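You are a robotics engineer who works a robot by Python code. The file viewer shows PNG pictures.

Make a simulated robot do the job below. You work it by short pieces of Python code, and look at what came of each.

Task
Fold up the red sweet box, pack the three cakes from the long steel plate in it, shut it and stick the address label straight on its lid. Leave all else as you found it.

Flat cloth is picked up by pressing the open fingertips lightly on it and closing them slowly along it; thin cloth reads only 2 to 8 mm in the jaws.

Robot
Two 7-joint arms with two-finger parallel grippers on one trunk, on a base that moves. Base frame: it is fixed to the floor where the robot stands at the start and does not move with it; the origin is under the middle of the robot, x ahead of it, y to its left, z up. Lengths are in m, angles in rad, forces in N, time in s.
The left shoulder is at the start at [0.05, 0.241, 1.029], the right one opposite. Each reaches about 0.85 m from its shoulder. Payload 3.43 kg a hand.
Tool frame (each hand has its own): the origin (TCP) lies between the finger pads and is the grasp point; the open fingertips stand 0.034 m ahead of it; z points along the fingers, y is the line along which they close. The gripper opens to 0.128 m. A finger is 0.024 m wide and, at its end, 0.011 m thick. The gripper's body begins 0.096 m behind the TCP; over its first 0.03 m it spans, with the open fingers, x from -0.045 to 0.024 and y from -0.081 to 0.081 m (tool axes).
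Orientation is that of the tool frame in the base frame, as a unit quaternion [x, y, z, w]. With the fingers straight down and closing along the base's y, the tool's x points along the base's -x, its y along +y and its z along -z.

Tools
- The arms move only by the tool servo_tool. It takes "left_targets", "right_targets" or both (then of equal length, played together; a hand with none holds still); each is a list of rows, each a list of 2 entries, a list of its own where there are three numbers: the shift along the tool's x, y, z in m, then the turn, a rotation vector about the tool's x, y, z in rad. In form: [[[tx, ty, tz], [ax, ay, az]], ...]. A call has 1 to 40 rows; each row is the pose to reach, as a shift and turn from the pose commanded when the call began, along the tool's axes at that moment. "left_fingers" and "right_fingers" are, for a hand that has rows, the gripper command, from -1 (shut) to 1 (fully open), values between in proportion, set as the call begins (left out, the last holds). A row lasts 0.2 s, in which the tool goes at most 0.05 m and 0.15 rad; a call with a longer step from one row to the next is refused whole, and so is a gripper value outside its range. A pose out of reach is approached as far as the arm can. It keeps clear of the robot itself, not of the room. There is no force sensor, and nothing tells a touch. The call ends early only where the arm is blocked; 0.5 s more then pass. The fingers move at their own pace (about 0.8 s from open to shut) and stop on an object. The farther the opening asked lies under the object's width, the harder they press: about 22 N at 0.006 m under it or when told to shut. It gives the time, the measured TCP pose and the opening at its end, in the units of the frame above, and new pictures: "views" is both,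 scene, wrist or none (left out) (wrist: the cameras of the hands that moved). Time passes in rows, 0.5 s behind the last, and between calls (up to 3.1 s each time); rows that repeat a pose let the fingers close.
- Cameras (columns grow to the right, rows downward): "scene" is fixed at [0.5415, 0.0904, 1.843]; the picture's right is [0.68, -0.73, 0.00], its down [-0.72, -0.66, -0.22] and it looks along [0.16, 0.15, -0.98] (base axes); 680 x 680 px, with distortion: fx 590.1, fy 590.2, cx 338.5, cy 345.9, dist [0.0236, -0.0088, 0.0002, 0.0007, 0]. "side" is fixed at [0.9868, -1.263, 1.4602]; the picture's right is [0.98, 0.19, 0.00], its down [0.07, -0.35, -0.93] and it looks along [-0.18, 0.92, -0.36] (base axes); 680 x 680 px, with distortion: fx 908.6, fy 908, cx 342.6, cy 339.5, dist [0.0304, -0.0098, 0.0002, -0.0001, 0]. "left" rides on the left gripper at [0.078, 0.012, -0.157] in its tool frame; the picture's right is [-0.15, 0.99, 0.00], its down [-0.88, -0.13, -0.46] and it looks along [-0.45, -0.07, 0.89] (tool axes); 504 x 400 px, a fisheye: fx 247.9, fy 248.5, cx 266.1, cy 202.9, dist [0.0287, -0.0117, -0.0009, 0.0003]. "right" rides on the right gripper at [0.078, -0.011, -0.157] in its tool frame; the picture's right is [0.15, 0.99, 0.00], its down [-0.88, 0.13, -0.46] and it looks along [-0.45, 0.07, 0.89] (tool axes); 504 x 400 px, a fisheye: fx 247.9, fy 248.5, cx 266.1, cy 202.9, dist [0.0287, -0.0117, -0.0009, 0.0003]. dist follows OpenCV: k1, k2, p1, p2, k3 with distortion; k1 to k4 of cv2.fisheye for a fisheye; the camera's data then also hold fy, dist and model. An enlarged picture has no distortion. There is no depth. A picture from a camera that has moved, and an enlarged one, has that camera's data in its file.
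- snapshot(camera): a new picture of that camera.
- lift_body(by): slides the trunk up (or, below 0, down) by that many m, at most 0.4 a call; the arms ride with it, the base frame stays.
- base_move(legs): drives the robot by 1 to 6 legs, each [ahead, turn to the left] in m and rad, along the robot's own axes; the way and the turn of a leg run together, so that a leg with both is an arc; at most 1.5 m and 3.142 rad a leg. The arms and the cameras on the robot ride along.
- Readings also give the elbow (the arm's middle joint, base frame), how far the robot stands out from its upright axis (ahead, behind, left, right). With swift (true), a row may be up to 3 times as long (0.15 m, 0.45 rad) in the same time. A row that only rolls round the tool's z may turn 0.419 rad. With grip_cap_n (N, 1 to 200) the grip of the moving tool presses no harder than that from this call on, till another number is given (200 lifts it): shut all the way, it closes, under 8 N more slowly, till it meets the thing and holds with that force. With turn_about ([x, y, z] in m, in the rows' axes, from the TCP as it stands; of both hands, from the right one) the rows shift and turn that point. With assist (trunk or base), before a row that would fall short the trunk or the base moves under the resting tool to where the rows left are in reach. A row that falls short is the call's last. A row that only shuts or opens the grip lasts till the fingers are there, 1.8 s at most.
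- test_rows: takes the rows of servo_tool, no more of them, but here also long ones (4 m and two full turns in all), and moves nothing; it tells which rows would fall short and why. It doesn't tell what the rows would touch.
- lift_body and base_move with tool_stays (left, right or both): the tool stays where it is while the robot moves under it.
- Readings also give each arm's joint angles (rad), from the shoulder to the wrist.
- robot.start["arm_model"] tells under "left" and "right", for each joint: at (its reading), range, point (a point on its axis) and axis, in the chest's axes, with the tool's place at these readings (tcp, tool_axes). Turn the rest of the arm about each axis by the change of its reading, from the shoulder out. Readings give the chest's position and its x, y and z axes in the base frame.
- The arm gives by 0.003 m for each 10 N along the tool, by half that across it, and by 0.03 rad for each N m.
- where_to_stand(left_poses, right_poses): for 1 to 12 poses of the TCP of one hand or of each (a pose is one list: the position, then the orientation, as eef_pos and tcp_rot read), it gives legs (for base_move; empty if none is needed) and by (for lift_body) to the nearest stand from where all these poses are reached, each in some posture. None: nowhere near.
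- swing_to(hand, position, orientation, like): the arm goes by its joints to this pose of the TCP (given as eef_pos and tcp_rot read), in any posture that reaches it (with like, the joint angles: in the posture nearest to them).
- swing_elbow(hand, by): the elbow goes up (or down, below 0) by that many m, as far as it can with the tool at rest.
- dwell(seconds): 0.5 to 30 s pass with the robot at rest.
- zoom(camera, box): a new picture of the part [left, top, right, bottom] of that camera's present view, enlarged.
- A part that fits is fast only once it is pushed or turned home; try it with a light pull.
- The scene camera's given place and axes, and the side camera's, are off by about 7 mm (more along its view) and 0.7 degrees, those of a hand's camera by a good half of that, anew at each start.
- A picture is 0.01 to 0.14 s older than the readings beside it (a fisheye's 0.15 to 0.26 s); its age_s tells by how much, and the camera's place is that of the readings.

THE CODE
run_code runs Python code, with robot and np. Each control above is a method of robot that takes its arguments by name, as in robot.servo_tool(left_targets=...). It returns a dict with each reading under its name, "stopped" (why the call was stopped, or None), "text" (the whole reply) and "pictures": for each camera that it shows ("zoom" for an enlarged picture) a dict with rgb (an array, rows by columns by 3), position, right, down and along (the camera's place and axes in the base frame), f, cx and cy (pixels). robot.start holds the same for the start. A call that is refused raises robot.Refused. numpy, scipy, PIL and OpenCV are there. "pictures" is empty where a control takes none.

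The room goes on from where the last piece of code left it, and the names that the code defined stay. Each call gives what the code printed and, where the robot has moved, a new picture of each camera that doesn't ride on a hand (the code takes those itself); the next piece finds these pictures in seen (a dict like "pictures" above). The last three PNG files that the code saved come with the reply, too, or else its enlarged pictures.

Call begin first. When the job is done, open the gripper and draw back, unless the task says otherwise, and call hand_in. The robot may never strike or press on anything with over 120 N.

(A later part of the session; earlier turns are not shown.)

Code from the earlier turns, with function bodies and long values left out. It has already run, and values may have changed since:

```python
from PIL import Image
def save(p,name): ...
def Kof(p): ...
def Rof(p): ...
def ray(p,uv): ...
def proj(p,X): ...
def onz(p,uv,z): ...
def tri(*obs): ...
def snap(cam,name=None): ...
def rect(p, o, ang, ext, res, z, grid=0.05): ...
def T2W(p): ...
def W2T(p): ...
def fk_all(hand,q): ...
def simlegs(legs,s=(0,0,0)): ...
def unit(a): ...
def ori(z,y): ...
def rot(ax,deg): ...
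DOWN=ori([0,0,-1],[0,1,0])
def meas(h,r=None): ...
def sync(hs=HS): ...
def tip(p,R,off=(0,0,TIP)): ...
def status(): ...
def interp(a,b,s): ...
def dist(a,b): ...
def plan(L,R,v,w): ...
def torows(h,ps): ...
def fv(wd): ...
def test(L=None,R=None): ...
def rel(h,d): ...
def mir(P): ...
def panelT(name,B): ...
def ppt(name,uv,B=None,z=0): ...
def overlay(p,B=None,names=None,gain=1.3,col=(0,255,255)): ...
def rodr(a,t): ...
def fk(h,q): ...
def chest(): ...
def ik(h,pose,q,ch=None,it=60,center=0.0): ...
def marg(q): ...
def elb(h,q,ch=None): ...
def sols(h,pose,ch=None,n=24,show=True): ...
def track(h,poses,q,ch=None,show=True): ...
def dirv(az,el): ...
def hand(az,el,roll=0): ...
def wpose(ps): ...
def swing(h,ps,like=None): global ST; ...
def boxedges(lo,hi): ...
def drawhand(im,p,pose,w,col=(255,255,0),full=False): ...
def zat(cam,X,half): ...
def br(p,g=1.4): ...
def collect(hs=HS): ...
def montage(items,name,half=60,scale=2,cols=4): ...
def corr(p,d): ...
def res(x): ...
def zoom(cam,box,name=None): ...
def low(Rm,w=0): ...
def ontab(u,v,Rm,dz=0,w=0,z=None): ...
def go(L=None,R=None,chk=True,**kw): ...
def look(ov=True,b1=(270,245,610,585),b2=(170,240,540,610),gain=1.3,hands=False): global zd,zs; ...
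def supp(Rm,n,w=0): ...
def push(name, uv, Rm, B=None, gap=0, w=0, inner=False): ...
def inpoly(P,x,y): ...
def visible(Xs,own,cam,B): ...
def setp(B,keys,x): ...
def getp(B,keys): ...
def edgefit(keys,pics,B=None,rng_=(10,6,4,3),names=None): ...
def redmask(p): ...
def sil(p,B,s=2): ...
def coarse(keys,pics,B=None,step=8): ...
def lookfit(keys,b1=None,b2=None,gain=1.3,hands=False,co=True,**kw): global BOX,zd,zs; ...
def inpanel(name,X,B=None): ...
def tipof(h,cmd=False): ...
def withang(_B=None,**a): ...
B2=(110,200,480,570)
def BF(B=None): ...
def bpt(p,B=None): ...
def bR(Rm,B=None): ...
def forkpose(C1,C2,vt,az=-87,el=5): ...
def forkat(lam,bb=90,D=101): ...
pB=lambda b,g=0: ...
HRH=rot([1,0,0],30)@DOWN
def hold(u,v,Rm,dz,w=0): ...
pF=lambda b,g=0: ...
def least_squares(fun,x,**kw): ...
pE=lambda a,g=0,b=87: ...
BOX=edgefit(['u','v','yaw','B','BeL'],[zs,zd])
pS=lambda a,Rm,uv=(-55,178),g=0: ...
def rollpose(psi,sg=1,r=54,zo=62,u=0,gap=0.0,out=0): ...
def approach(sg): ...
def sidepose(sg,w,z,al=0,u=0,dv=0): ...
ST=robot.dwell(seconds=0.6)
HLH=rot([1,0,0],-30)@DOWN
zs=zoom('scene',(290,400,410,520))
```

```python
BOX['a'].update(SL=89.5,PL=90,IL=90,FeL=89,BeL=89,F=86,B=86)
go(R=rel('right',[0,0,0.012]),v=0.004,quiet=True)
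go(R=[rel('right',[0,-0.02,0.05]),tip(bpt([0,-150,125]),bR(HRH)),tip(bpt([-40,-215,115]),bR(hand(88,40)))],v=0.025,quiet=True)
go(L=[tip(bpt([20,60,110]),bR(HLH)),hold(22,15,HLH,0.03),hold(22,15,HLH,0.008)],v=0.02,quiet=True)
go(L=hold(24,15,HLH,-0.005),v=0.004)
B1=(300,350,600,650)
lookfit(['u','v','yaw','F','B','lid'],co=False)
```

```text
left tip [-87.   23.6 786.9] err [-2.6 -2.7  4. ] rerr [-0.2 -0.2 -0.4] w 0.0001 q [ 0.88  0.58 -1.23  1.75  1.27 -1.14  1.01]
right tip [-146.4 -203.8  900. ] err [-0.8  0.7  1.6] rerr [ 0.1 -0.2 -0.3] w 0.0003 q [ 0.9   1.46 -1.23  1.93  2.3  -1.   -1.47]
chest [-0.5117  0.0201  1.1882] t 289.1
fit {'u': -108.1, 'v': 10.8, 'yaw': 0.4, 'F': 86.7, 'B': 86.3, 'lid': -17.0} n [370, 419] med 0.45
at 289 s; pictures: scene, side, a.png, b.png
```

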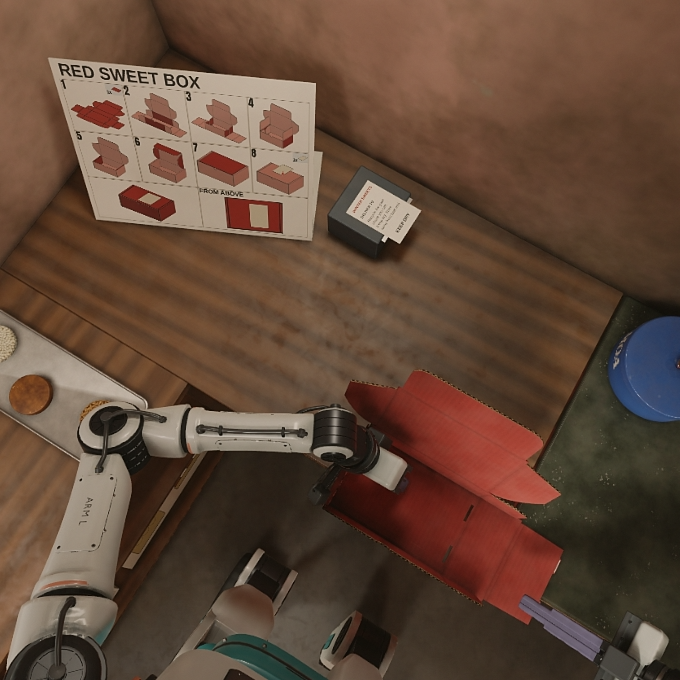

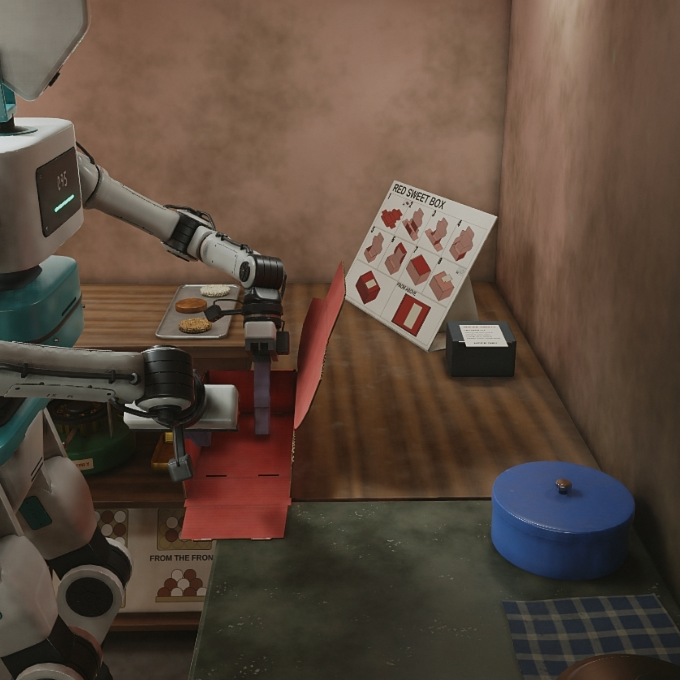

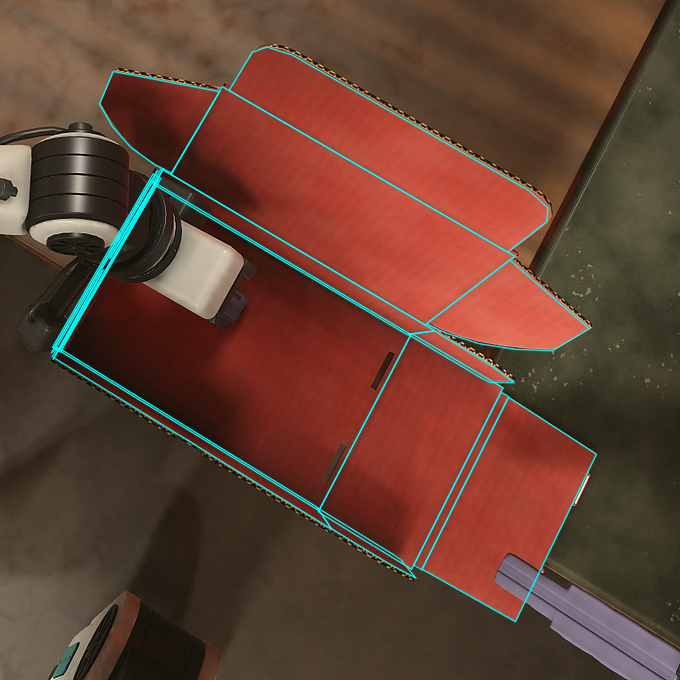

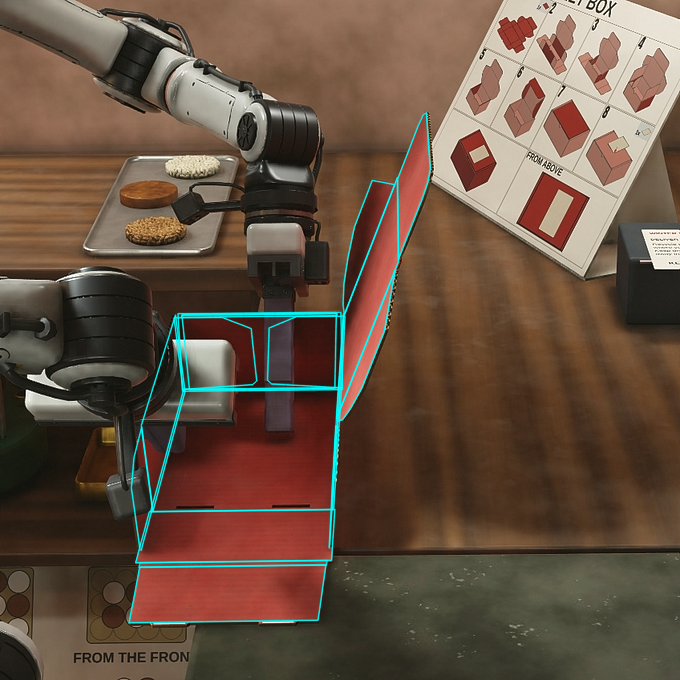

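```python
HE=bR(hand(88,27))
pE=lambda a,g=0: push('FeR',(-112,-166),HE,withang(FeR=a,F=88),gap=g)
go(R=[tip(bpt([-100,-215,70]),HE),tip(bpt([-105,-190,42]),HE),pE(0,0.012)],v=0.02,quiet=True)
go(R=[pE(a) for a in range(0,121,10)]+[pE(123)],v=0.008)
go(R=[pE(a) for a in (110,100,90,80,70)]+[pE(65,0.015)],v=0.012,quiet=True)
BOX['a'].update(FeR=84)
zs=zoom('scene',B1); zd=zoom('side',B2); BOX=edgefit(['u','v','yaw','F','FeR'],[zs,zd]); Image.fromarray(overlay(zs)).save('c.png')
HE=bR(hand(88,27))
pE=lambda a,g=0,b=88: push('BeR',(112,-166),HE,withang(BeR=a,B=b),gap=g)
go(R=[tip(bpt([-40,-215,55]),HE),tip(bpt([100,-215,55]),HE),pE(0,0.012,86)],v=0.025,quiet=True)
go(R=[pE(a) for a in range(0,121,10)]+[pE(123)],v=0.008)
go(R=[pE(a) for a in (110,100,90,80,70)]+[pE(65,0.015)],v=0.012,quiet=True)
BOX['a'].update(BeR=84)
lookfit(['u','v','yaw','F','B','FeR','BeR'],co=False)
```

```text
left tip [-86.9  25.6 786.7] err [-2.5 -0.6  3.8] rerr [-0.2 -0.4 -0.3] w 0.0001 q [ 0.88  0.58 -1.23  1.74  1.27 -1.14  1.01]
right tip [-132.   -82.3  823. ] err [ 0.3 -0.1  1.4] rerr [-0.4 -0.   0.2] w 0.0003 q [ 0.86  1.11 -1.48  1.78  2.49 -0.7  -1.74]
chest [-0.5117  0.0186  1.1893] t 297.0
fit {'u': -106.9, 'v': 9.9, 'yaw': 1.2, 'F': 86.8, 'FeR': 79.4} n [363, 493] med 0.45
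left tip [-87.   25.5 786.7] err [-2.6 -0.7  3.8] rerr [-0.2 -0.4 -0.3] w 0.0001 q [ 0.88  0.58 -1.22  1.75  1.27 -1.14  1.01]
right tip [-81.1 -83.1 822.3] err [-1.2 -0.9  0.6] rerr [-0.3 -0.  -0.1] w 0.0003 q [ 0.8   0.98 -1.3   1.57  2.39 -0.86 -1.66]
chest [-0.5129  0.0195  1.1887] t 308.6
fit {'u': -106.8, 'v': 9.8, 'yaw': 1.2, 'F': 86.7, 'B': 86.3, 'FeR': 79.5, 'BeR': 79.1} n [373, 451] med 0.46
at 310 s; pictures: scene, side, c.png, a.png, b.png
```

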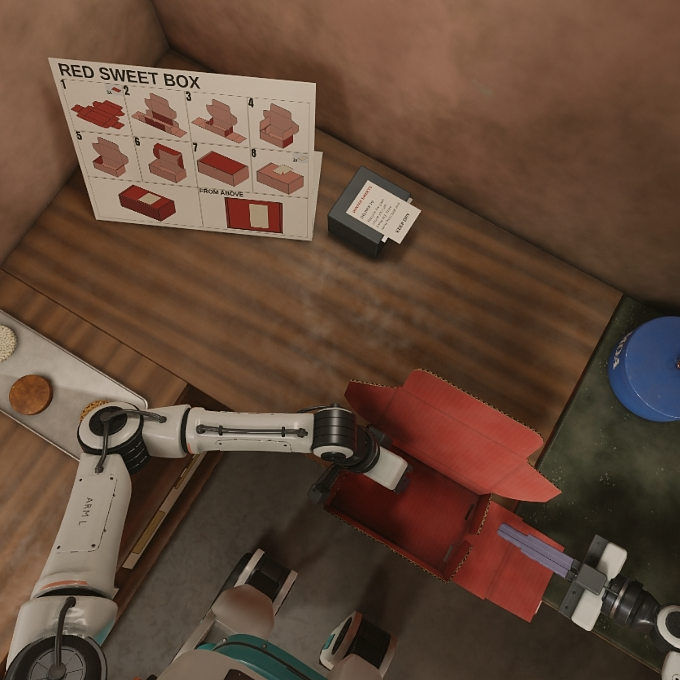

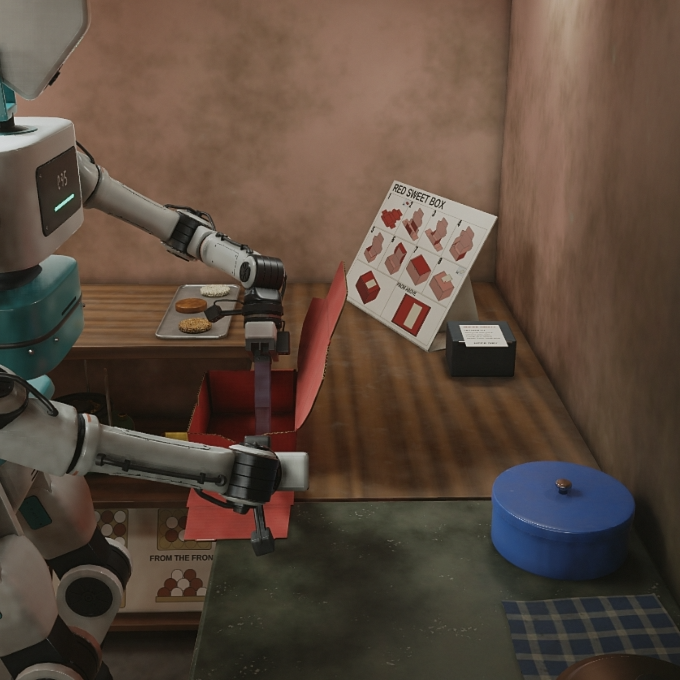

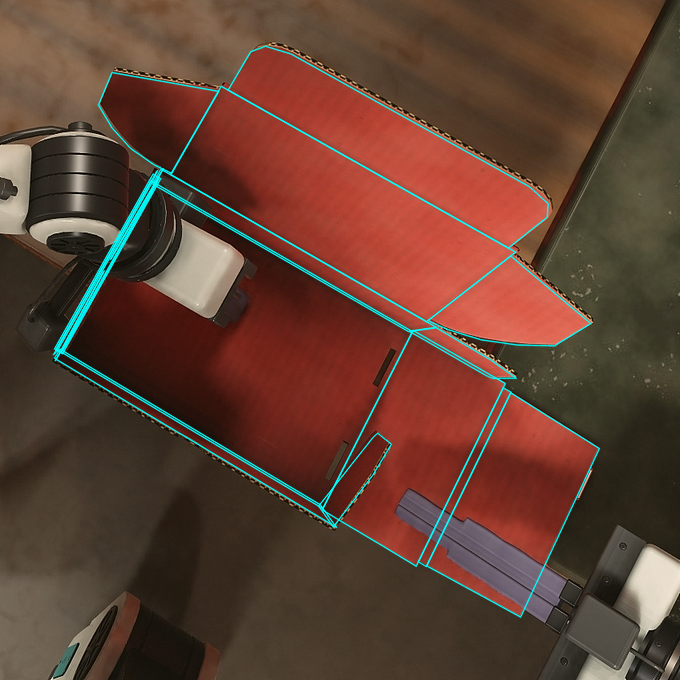

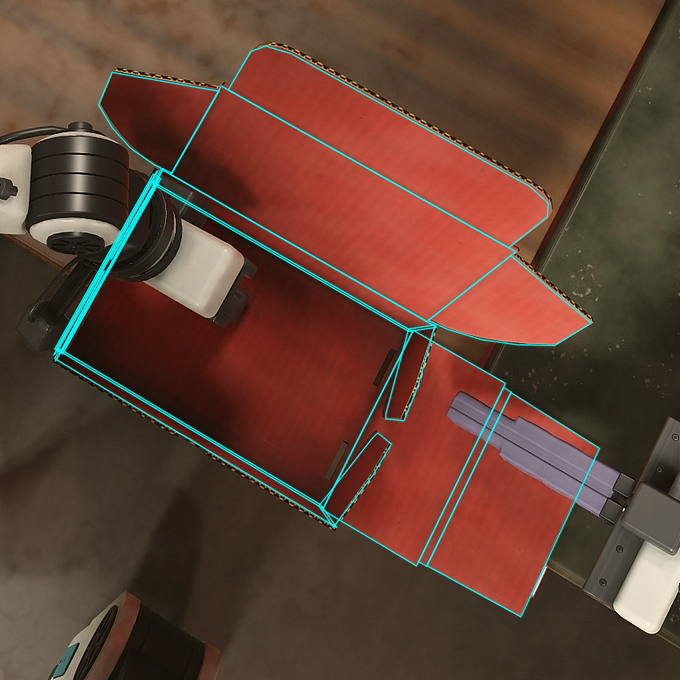

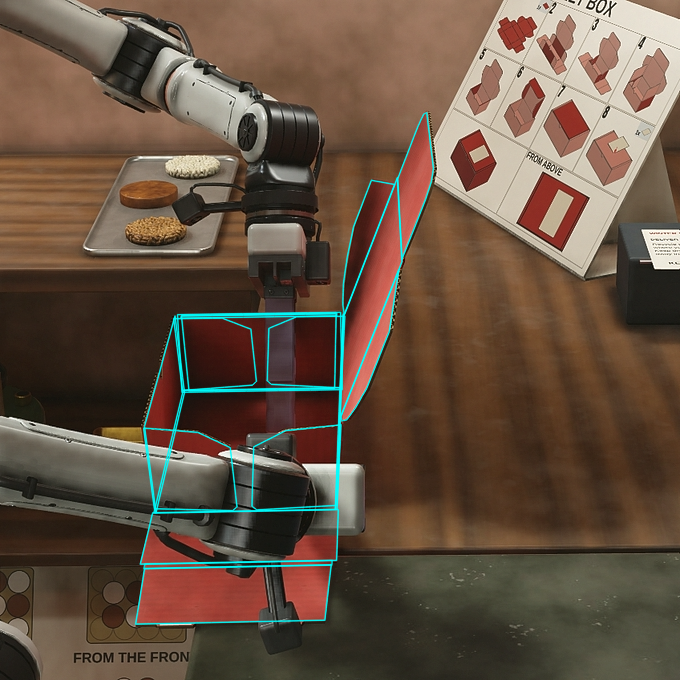

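```python
HE=bR(hand(88,27))
for nm,uu,kw in (('BeR',112,dict(B=88)),('FeR',-112,dict(F=88))):
    pE=lambda a,g=0: push(nm,(uu,-166),HE,withang(**{nm:a},**kw),gap=g)
    go(R=[pE(72,0.015)],v=0.02,quiet=True)
    go(R=[pE(a) for a in (80,90,100,110,120,129)],v=0.008,quiet=True)
    go(R=[pE(a) for a in (115,100,90,80,72)]+[pE(72,0.015)],v=0.012,quiet=True)
BOX['a'].update(BeR=84,FeR=84)
zs=zoom('scene',B1); zd=zoom('side',B2); BOX=edgefit(['u','v','yaw','FeR','BeR'],[zs,zd]); Image.fromarray(overlay(zs)).save('c.png')
HS0=hand(40,28)
p0=tip(bpt([-112,-215,-28]),HS0); p1=tip(bpt([-62,-178,-28]),HS0)
go(R=[tip(bpt([-40,-210,55]),HE),tip(bpt([-115,-215,50]),hand(75,28)),tip(bpt([-118,-215,0]),hand(52,28)),p0],v=0.025)
go(R=p1,v=0.012,quiet=True)
pS=lambda a,Rm,uv=(-55,-178),g=0: push('SR',uv,Rm,withang(SR=a),gap=g)
path=[pS(-5,HS0),pS(5,HS0),pS(15,hand(42,26)),pS(25,hand(46,24)),pS(35,hand(52,22)),pS(45,hand(58,20)),pS(52,hand(64,20))]
go(R=path,v=0.007)
BOX['a'].update(SR=52)
lookfit(['u','v','yaw','F','B','FeR','BeR','SR'],co=False,hands=True)
```

```text
fit {'u': -106.7, 'v': 9.7, 'yaw': 1.2, 'FeR': 84.6, 'BeR': 84.6} n [383, 446] med 0.46
left tip [-86.9  25.4 786.7] err [-2.5 -0.8  3.9] rerr [-0.3 -0.4 -0.3] w 0.0001 q [ 0.88  0.58 -1.22  1.75  1.27 -1.14  1.01]
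right tip [-213.  -207.3  757. ] err [1.3 0.3 1.6] rerr [-0.4  0.1  0.5] w 0.0003 q [-0.82  0.13  0.41  2.09  1.5  -0.96 -1.49]
chest [-0.5118  0.0202  1.1888] t 327.4
left tip [-84.5  24.  787.1] err [-0.1 -2.2  4.3] rerr [-0.4 -0.5 -0.3] w 0.0001 q [ 0.88  0.58 -1.22  1.75  1.27 -1.14  1.01]
right tip [-159.  -154.7  823.7] err [-0.6  1.6  0.9] rerr [-0.2  0.1  0.1] w 0.0003 q [-0.45  0.39  0.3   1.98  1.66 -1.25 -1.4 ]
chest [-0.5116  0.0201  1.1891] t 332.1
fit {'u': -106.1, 'v': 9.2, 'yaw': 1.6, 'F': 86.7, 'B': 86.2, 'FeR': 87.7, 'BeR': 87.7, 'SR': 54.3} n [367, 405] med 0.43
at 332 s; pictures: scene, side, c.png, a.png, b.png
```

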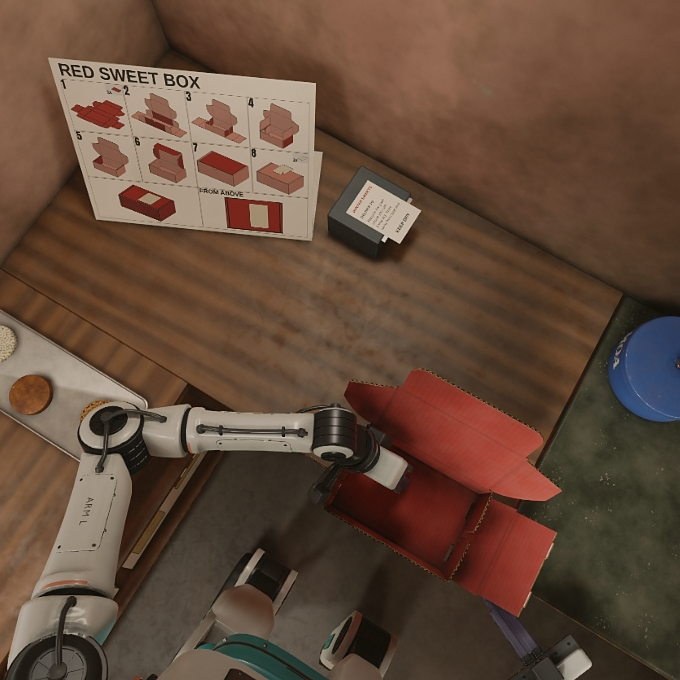

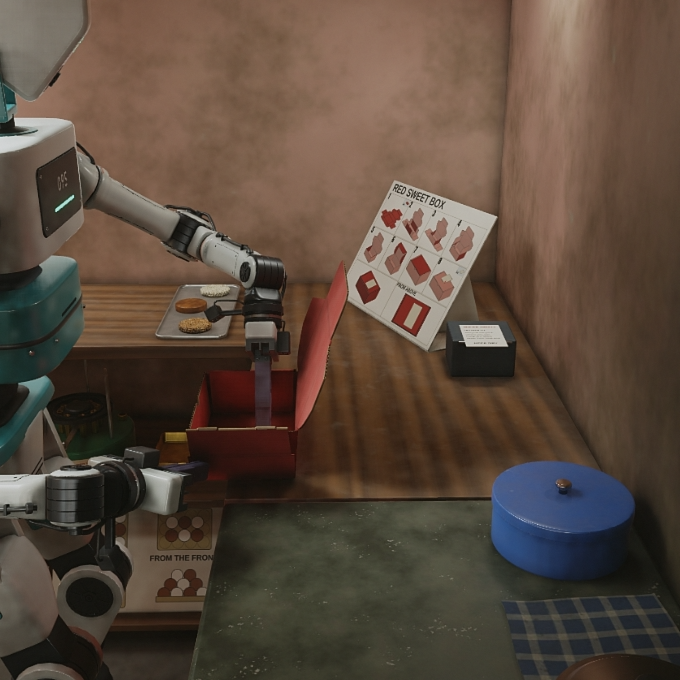

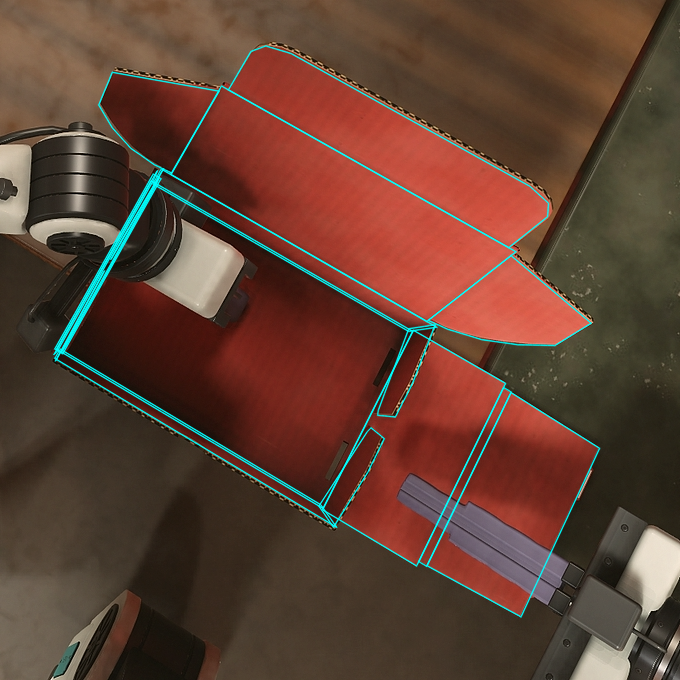

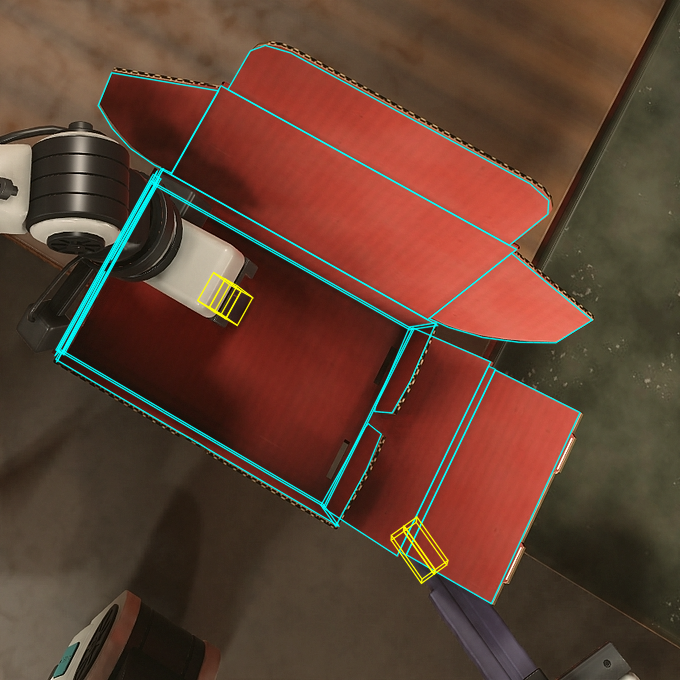

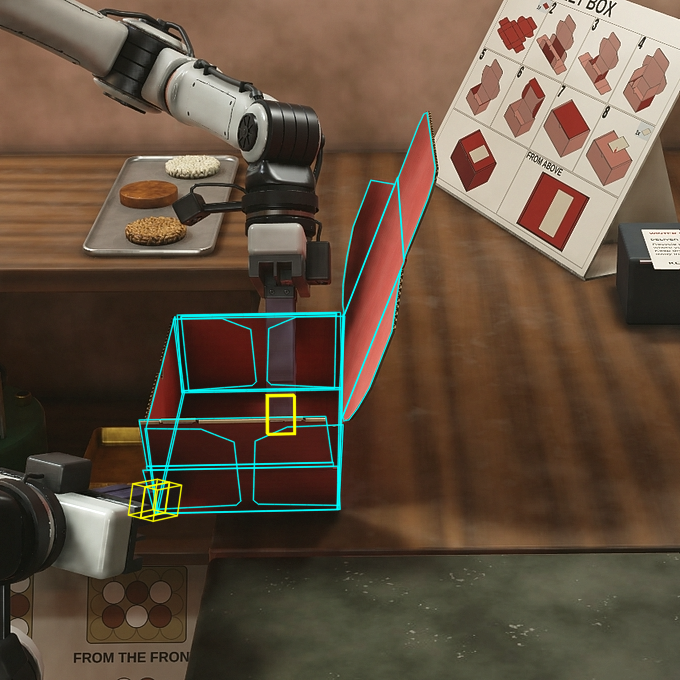

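```python
path=[pS(60,hand(70,20),(-52,-178)),pS(70,hand(76,20),(-47,-178)),pS(80,hand(82,20),(-42,-178)),pS(86,hand(85,20),(-40,-178)),pS(89.5,hand(86,20),(-40,-178))]
go(R=path,v=0.006)
ST=robot.dwell(seconds=2)
go(R=[pS(a,hand(86,20),(-40,-178)) for a in (80,70,60,50,42)],v=0.012,quiet=True)
go(R=tip(bpt([-35,-250,60]),hand(86,20)),v=0.02,quiet=True)
BOX['a'].update(SR=60,FeR=86,BeR=86)
lookfit(['u','v','yaw','F','B','FeR','BeR','SR'],co=False,hands=True)
ap,w25=approach(-1)
pre=(ap[0][0]+np.array([0,-0.02,0.02]),ap[0][1])
test(R=[pre]+ap+[rollpose(a,-1)[0] for a in (30,60,90,120,150,180)])
```

```text
left tip [-84.6  23.9 787.1] err [-0.2 -2.3  4.3] rerr [-0.4 -0.5 -0.3] w 0.0001 q [ 0.88  0.58 -1.22  1.75  1.27 -1.14  1.01]
right tip [-142.5 -114.5  844.8] err [ 0.2 -0.4  0.3] rerr [-0.3  0.1 -0.2] w 0.0003 q [-0.07  0.51  0.05  1.78  1.72 -1.5  -1.4 ]
chest [-0.5117  0.02    1.189 ] t 334.8
fit {'u': -106.1, 'v': 9.3, 'yaw': 1.6, 'F': 86.7, 'B': 86.2, 'FeR': 87.6, 'BeR': 87.9, 'SR': 59.6} n [375, 390] med 0.43
every row is in reach
at 340 s; pictures: scene, side, a.png, b.png
```

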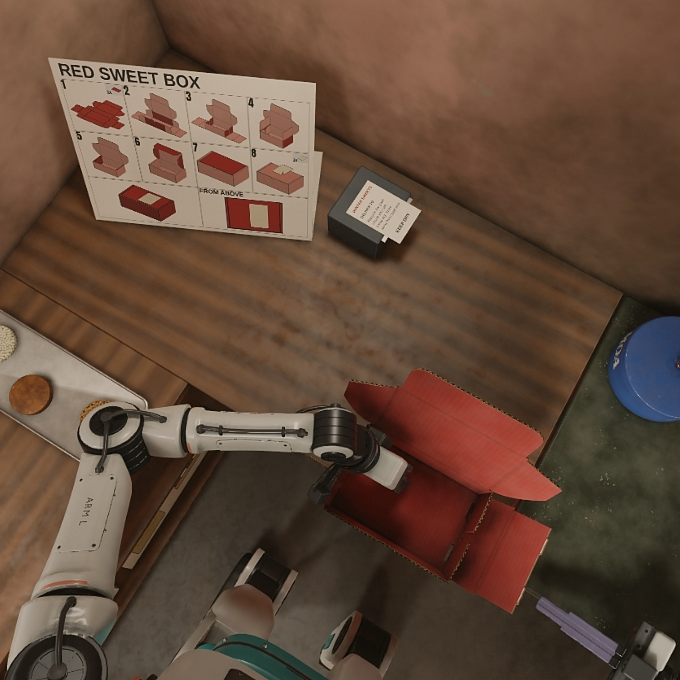

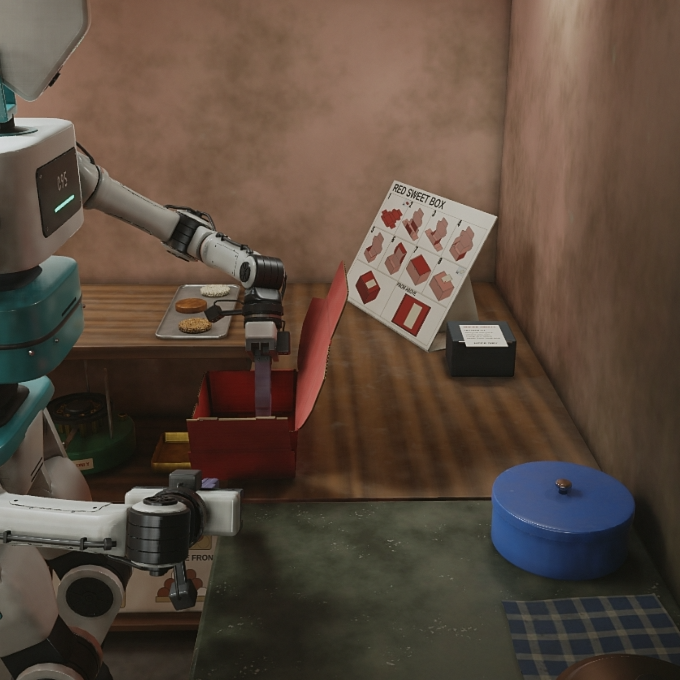

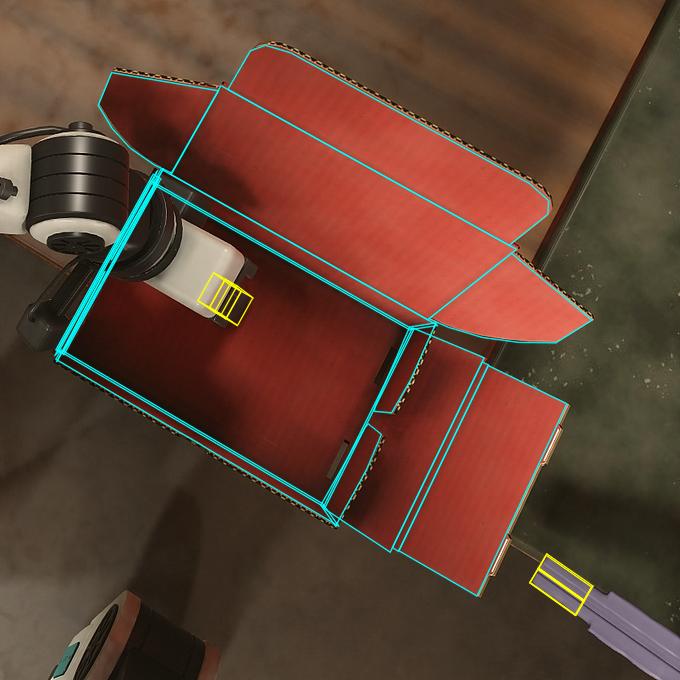

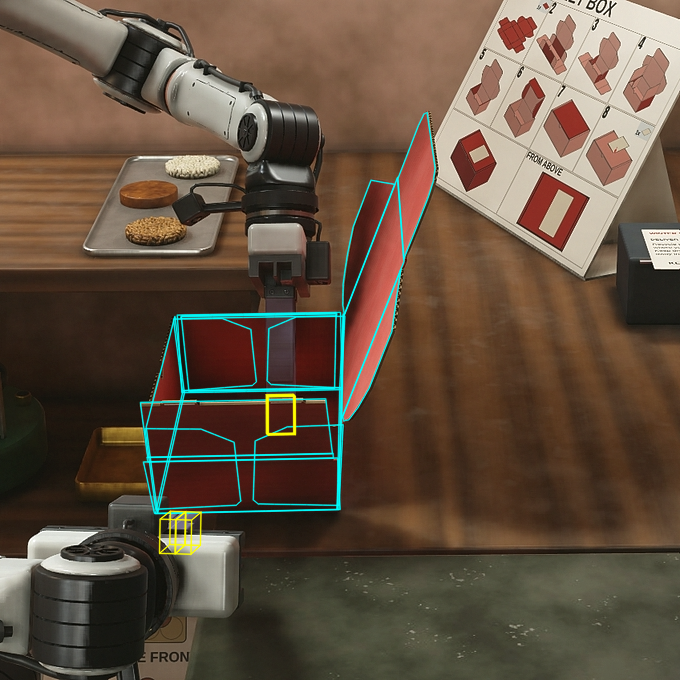

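```python
BOX['pose'][1]=9.6
ap,w25=approach(-1)
go(R=[pre,ap[0]],rw=w25,v=0.02,quiet=True)
go(R=ap[1:],v=0.008)
for psi in (35,45,55,65,75,85,95,105,112,120):
    p,w,al=rollpose(psi,-1); go(R=p,rw=w if psi in (65,85,105,120) else None,v=0.005,w=0.06,quiet=True)
status()
BOX['a'].update(SR=90,PR=60,IR=60,FeR=90,BeR=90)
lookfit([],hands=True)
zoom('right',[150,50,370,270],'c.png');
```

```text
left tip [-84.6  23.9 787.1] err [-0.2 -2.3  4.3] rerr [-0.4 -0.5 -0.3] w 0.0001 q [ 0.88  0.58 -1.22  1.75  1.27 -1.14  1.01]
right tip [-100.3  -94.3  882.9] err [3.  0.6 2.1] rerr [-0.  -0.3  0. ] w 0.0751 q [ 0.19  0.61 -0.18  1.65  1.85 -1.46  0.19]
chest [-0.5117  0.02    1.1891] t 347.5
left tip [-84.7  24.  787.1] err [-0.3 -2.3  4.3] rerr [-0.4 -0.5 -0.3] w 0.0001 q [ 0.88  0.58 -1.22  1.75  1.27 -1.14  1.01]
right tip [-104.1  -78.7  840.3] err [-0.4  1.2  2.3] rerr [-0.2 -0.2 -0.3] w 0.0554 q [ 1.01  0.49 -1.16  1.88  1.12 -1.82  1.22]
chest [-0.5113  0.0188  1.1884] t 356.7
at 357 s; pictures: scene, side, a.png, b.png, c.png
```

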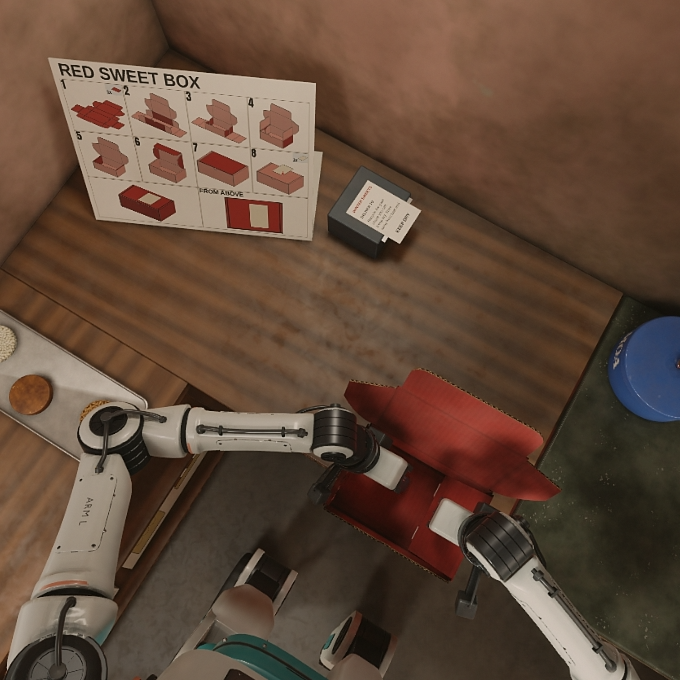

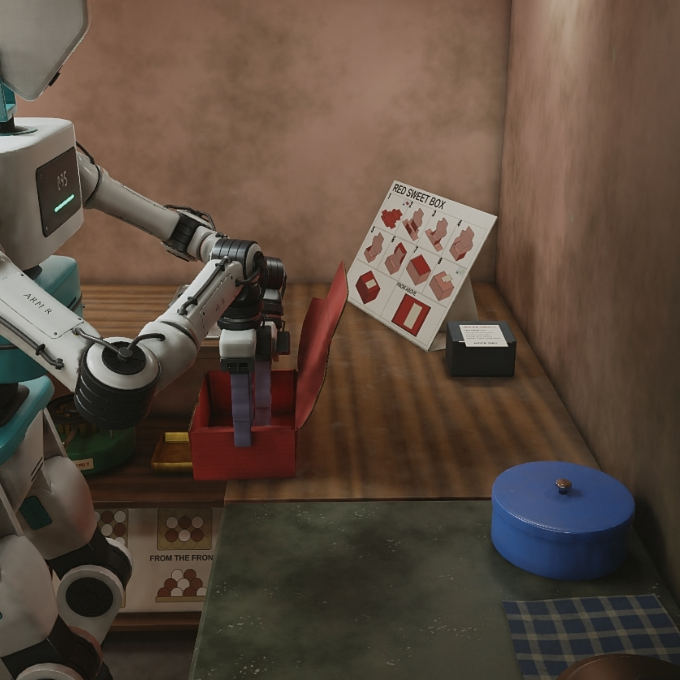

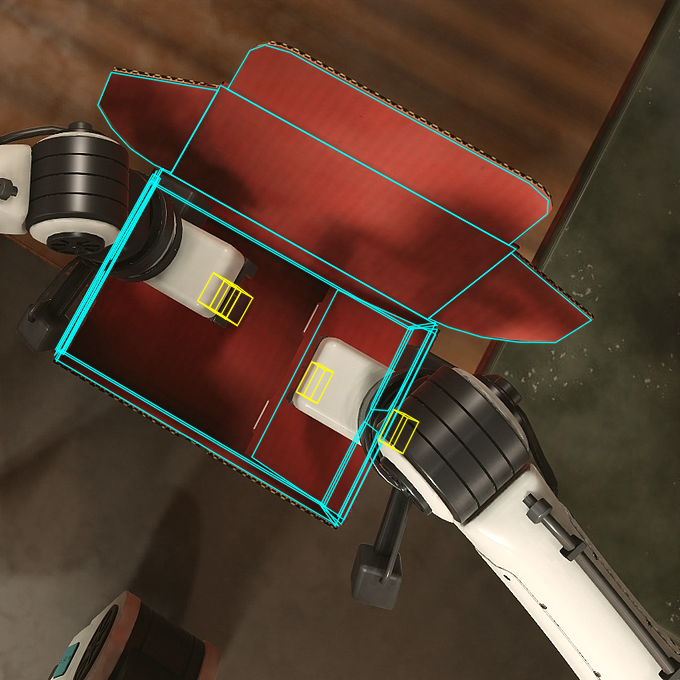

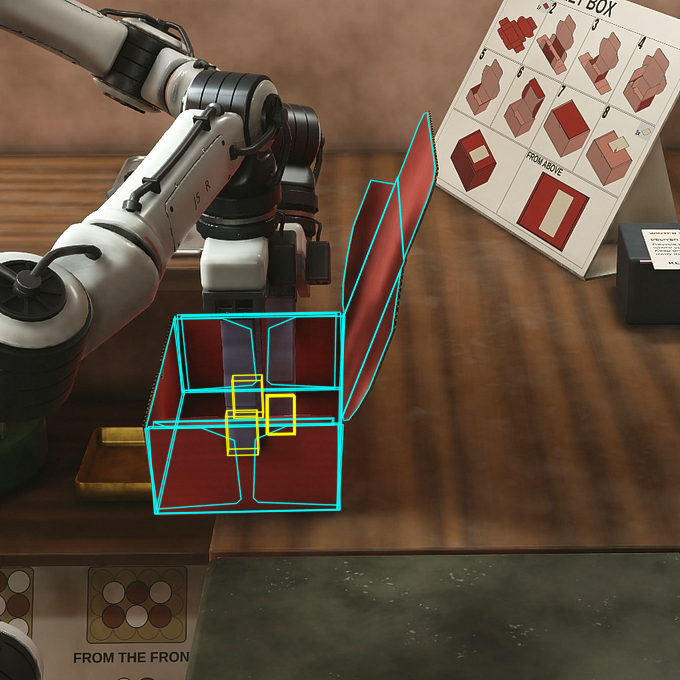

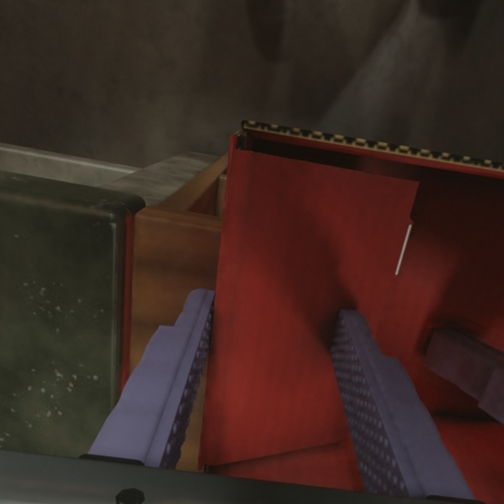

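```python
for psi in (128,136,143,150,157,164):
    p,w,al=rollpose(psi,-1); p=(p[0]+np.array([0,-0.0005,-0.002]),p[1]); go(R=[p,p,p],rw=w,v=0.004,w=0.06,quiet=True); print(psi,round(w,4),ST['right_grip_width'])
ST=robot.dwell(seconds=1.0)
go(R=[sidepose(-1,20,25,0,dv=1)]*4,rw=0.0,v=0.002); print(ST['right_grip_width'])
for al in (1,2,3,4):
    wv=ST['right_grip_width']*1000
    go(R=[sidepose(-1,wv-1,27,al,dv=1)]*4,v=0.002,w=0.02,quiet=True); print('---',al,ST['right_grip_width'],(tipof('right')-tipof('right',True))*1000)
    if ST['right_grip_width']<0.0122: break
status()
zoom('right',[200,90,320,210],'c.png');
snap('left','b.png');
```

```text
128 0.0507 0.0515
136 0.0459 0.0388
143 0.0412 0.0421
150 0.0359 0.0362
157 0.0302 0.0307
164 0.0241 0.025
left tip [-84.6  24.  787.2] err [-0.3 -2.2  4.3] rerr [-0.5 -0.6 -0.1] w 0.0001 q [ 0.88  0.58 -1.22  1.75  1.27 -1.14  1.01]
right tip [-103.9  -96.   811.6] err [-0.7  2.1  3.2] rerr [ 0.8 -0.1 -0.2] w 0.0226 q [ 1.02  0.57 -1.25  1.88  1.13 -1.69  1.18]
chest [-0.5125  0.0209  1.1876] t 366.6
0.0226
--- 1 0.0208 [0.8302 0.3666 1.0116]
--- 2 0.0196 [0.7047 0.8074 1.8223]
--- 3 0.0178 [0.2239 1.4424 1.4463]
--- 4 0.017 [-0.1614  1.0447  2.6751]
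left tip [-84.6  24.  787.2] err [-0.2 -2.2  4.3] rerr [-0.5 -0.5 -0.2] w 0.0001 q [ 0.88  0.58 -1.22  1.75  1.27 -1.14  1.01]
right tip [-103.3  -98.7  813. ] err [-0.2  1.   2.7] rerr [-0.2  0.  -0.2] w 0.017 q [ 1.    0.61 -1.22  1.9   1.16 -1.64  1.15]
chest [-0.5123  0.0209  1.1876] t 370.4
at 370 s; pictures: scene, side, c.png, b.png
```

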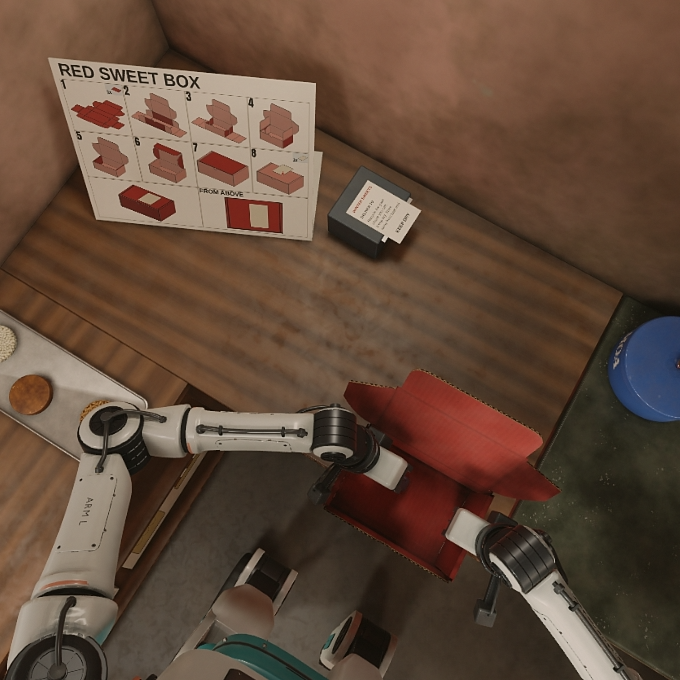

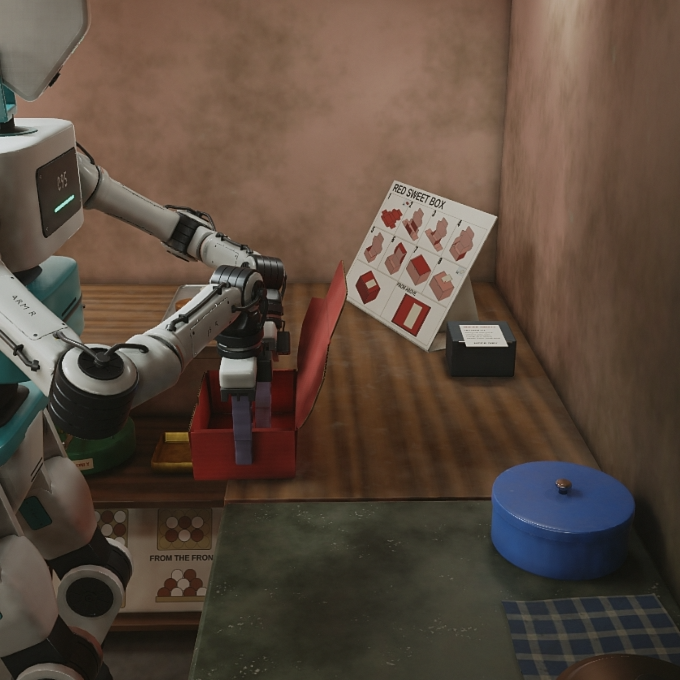

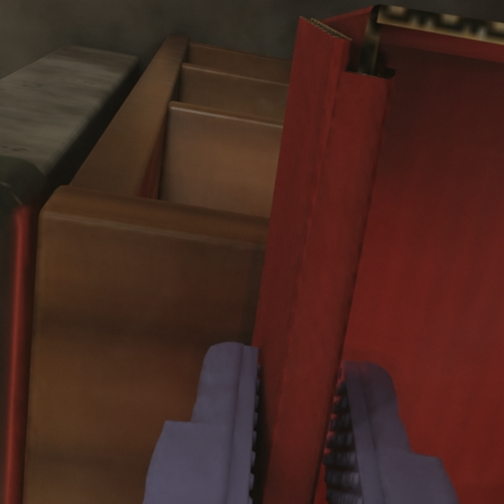

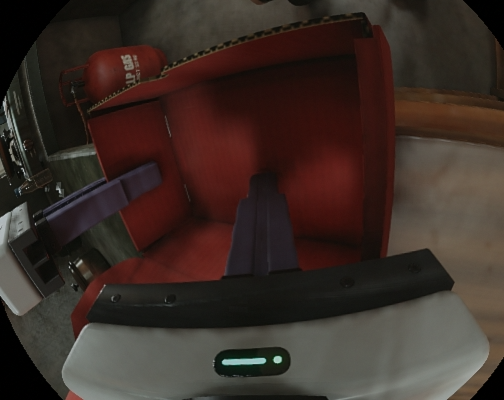

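```python
for al,z in ((4,30),(3.5,32),(3,33),(2,33),(3,33),(1.5,33),(0.5,32)):
    wv=ST['right_grip_width']*1000
    go(R=[sidepose(-1,wv-1,z,al,dv=1)]*4,v=0.002,w=0.02,quiet=True); print('---',al,z,ST['right_grip_width'],(tipof('right')-tipof('right',True))*1000)
status()
zoom('right',[200,90,320,210],'c.png');
zoom('left',[130,100,220,220],'b.png');
```

```text
--- 4 30 0.0158 [ 0.3725  1.2312 -2.3108]
--- 3.5 32 0.0149 [ 0.6604  0.6762 -0.5293]
--- 3 33 0.0127 [ 0.9787 -0.4112  0.4507]
--- 2 33 0.0106 [ 1.063  -0.4943  0.818 ]
--- 3 33 0.0105 [-0.2052  0.6856 -1.8801]
--- 1.5 33 0.01 [-0.3167  0.5899 -1.3931]
--- 0.5 32 0.0097 [-0.2564  0.4807 -1.0982]
left tip [-84.7  22.5 787.8] err [-0.3 -3.7  4.9] rerr [-0.6 -0.6 -0.1] w 0.0001 q [ 0.88  0.57 -1.22  1.75  1.27 -1.14  1.01]
right tip [-103.3 -103.1  814.3] err [-0.3  0.5 -1.1] rerr [ 0.1  0.1 -0.2] w 0.0097 q [ 1.02  0.58 -1.24  1.89  1.14 -1.7   1.18]
chest [-0.512   0.0206  1.1876] t 378.0
at 378 s; pictures: scene, side, c.png, b.png
```

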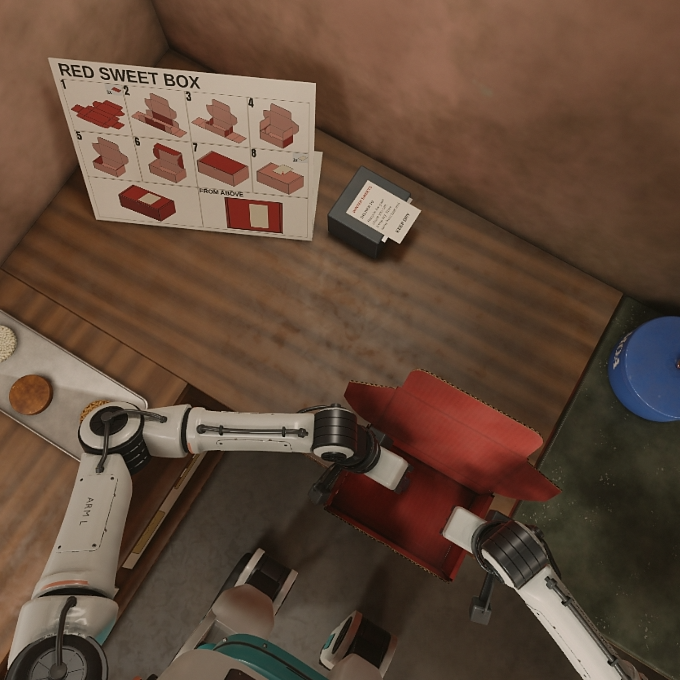

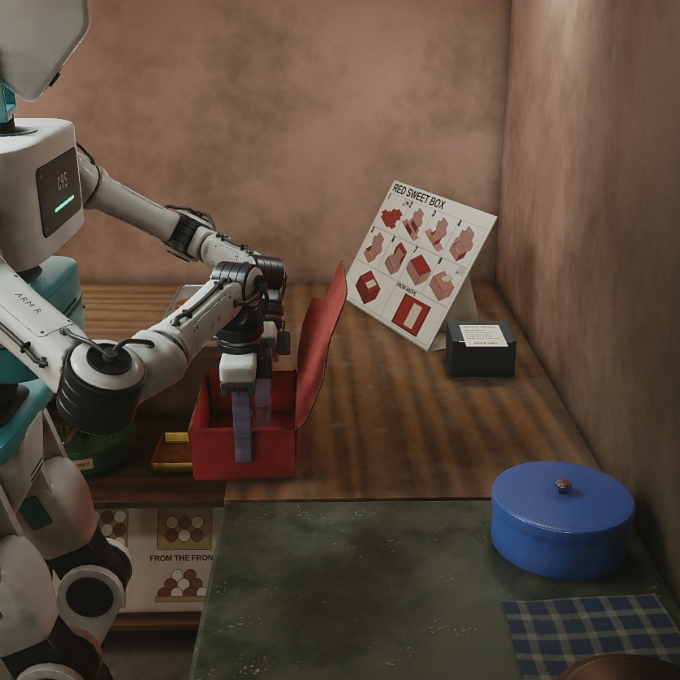

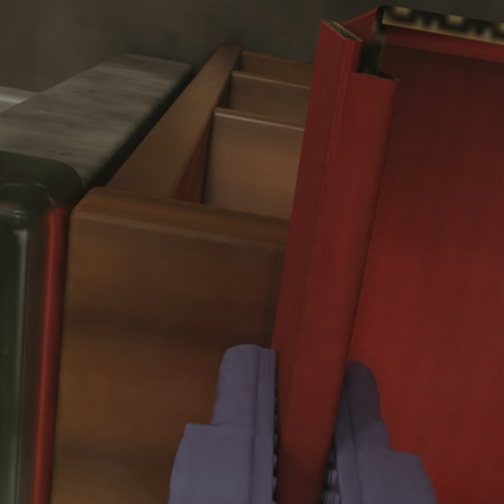

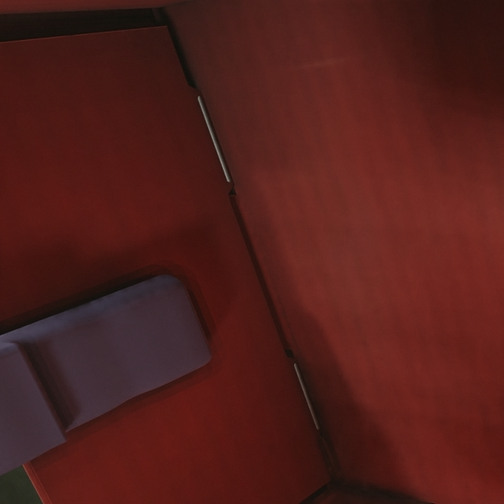

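```python
for z in (30,27,24,21,19,17):
    go(R=[sidepose(-1,8.4,z,0,dv=0.5)]*3,v=0.002,w=0.02,quiet=True); print('---',z,ST['right_grip_width'],(tipof('right')-tipof('right',True))*1000,tipof('right')[2])
zoom('right',[200,90,320,210],'c.png');
zoom('left',[130,100,220,220],'b.png');
```

```text
--- 30 0.0091 [ 0.7004 -0.3817  0.9001] 0.8143001358903365
--- 27 0.009 [ 0.5963 -0.429   3.9001] 0.8143000679452361
--- 24 0.0087 [ 0.6489 -0.818   6.8012] 0.8142011550505482
--- 21 0.0088 [ 0.6489 -0.818   9.6012] 0.8140011550505483
--- 19 0.0092 [ 0.5141 -0.4836  9.6012] 0.8120011550505483
--- 17 0.0092 [ 0.5141 -0.4836 11.6012] 0.8120011550505483
at 383 s; pictures: scene, side, c.png, b.png
```

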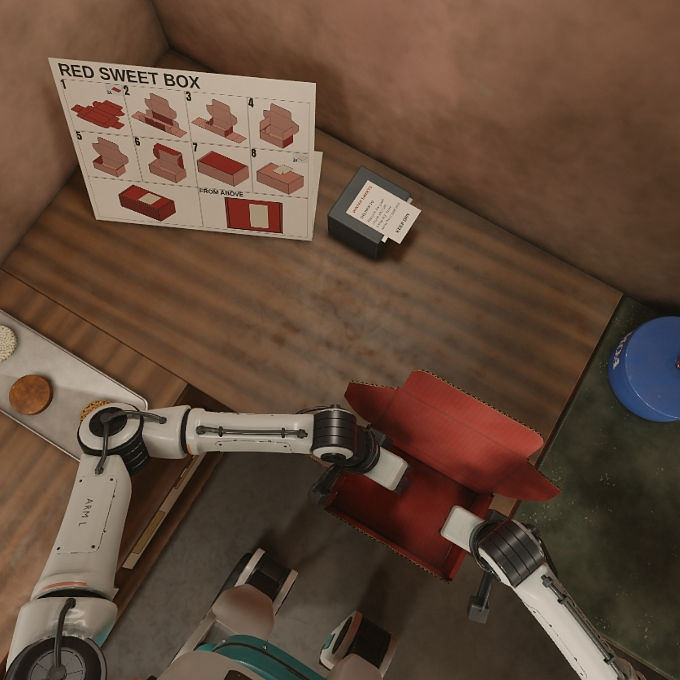

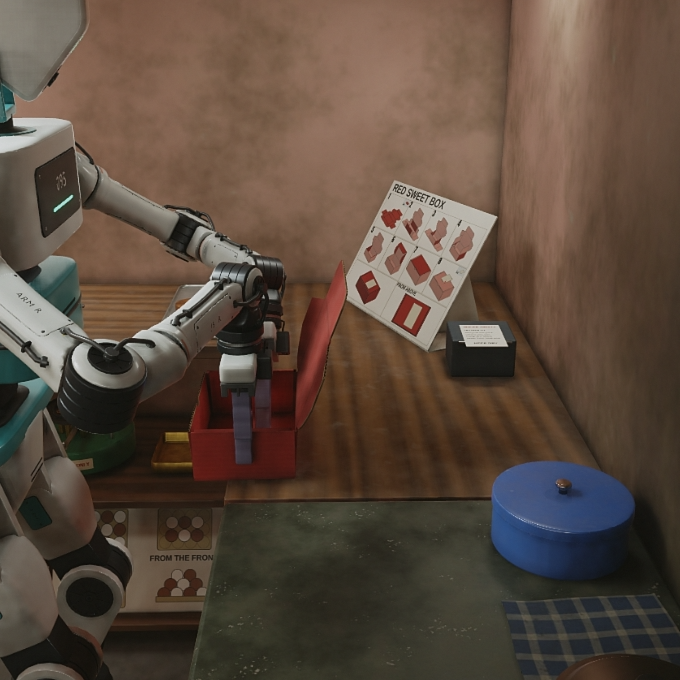

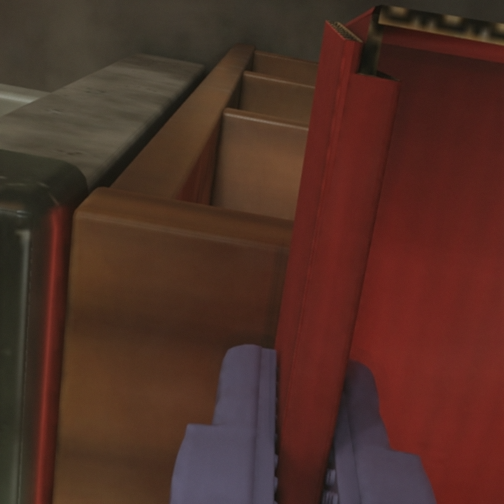

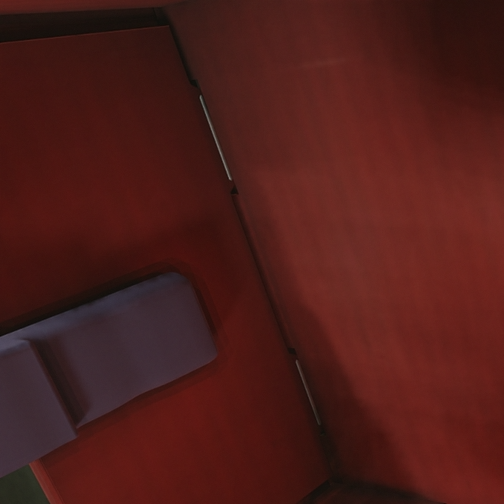

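```python
go(R=[sidepose(-1,8.4,25,0,dv=0.5)]*2,v=0.003,w=0.02,quiet=True)
go(R=[sidepose(-1,8.4,25,0,dv=0.5)]*5,rw=0.03,v=0.003,w=0.02,quiet=True)
ST=robot.dwell(seconds=1.5)
zoom('left',[130,100,220,220],'a.png');
go(R=tip(bpt([0,-112,105]),bR(DOWN)),v=0.02,quiet=True)
go(R=tip(bpt([10,-104,100]),bR(DOWN)),rw=0,v=0.01,quiet=True)
ST=robot.dwell(seconds=0.6)
for z in (84,79,76,73,70):
    go(R=[tip(bpt([10,-104,z]),bR(DOWN))]*2,v=0.004,quiet=True); print(z,(tipof('right')-bpt([0,0,0]))*1000)
zoom('left',[130,100,220,220],'b.png');
go(R=tip(bpt([10,-104,110]),bR(DOWN)),v=0.01,quiet=True)
go(R=tip(bpt([0,-170,130]),bR(HRH)),v=0.02,quiet=True)
zoom('left',[130,100,220,220],'c.png');
```

```text
84 [  12.3199 -102.6124   85.1003]
79 [  13.2951 -103.3258   78.9003]
76 [  12.914  -103.0344   78.1006]
73 [  13.2649 -103.3116   76.9006]
70 [  12.4855 -102.6389   76.1006]
at 396 s; pictures: scene, side, a.png, b.png, c.png
```

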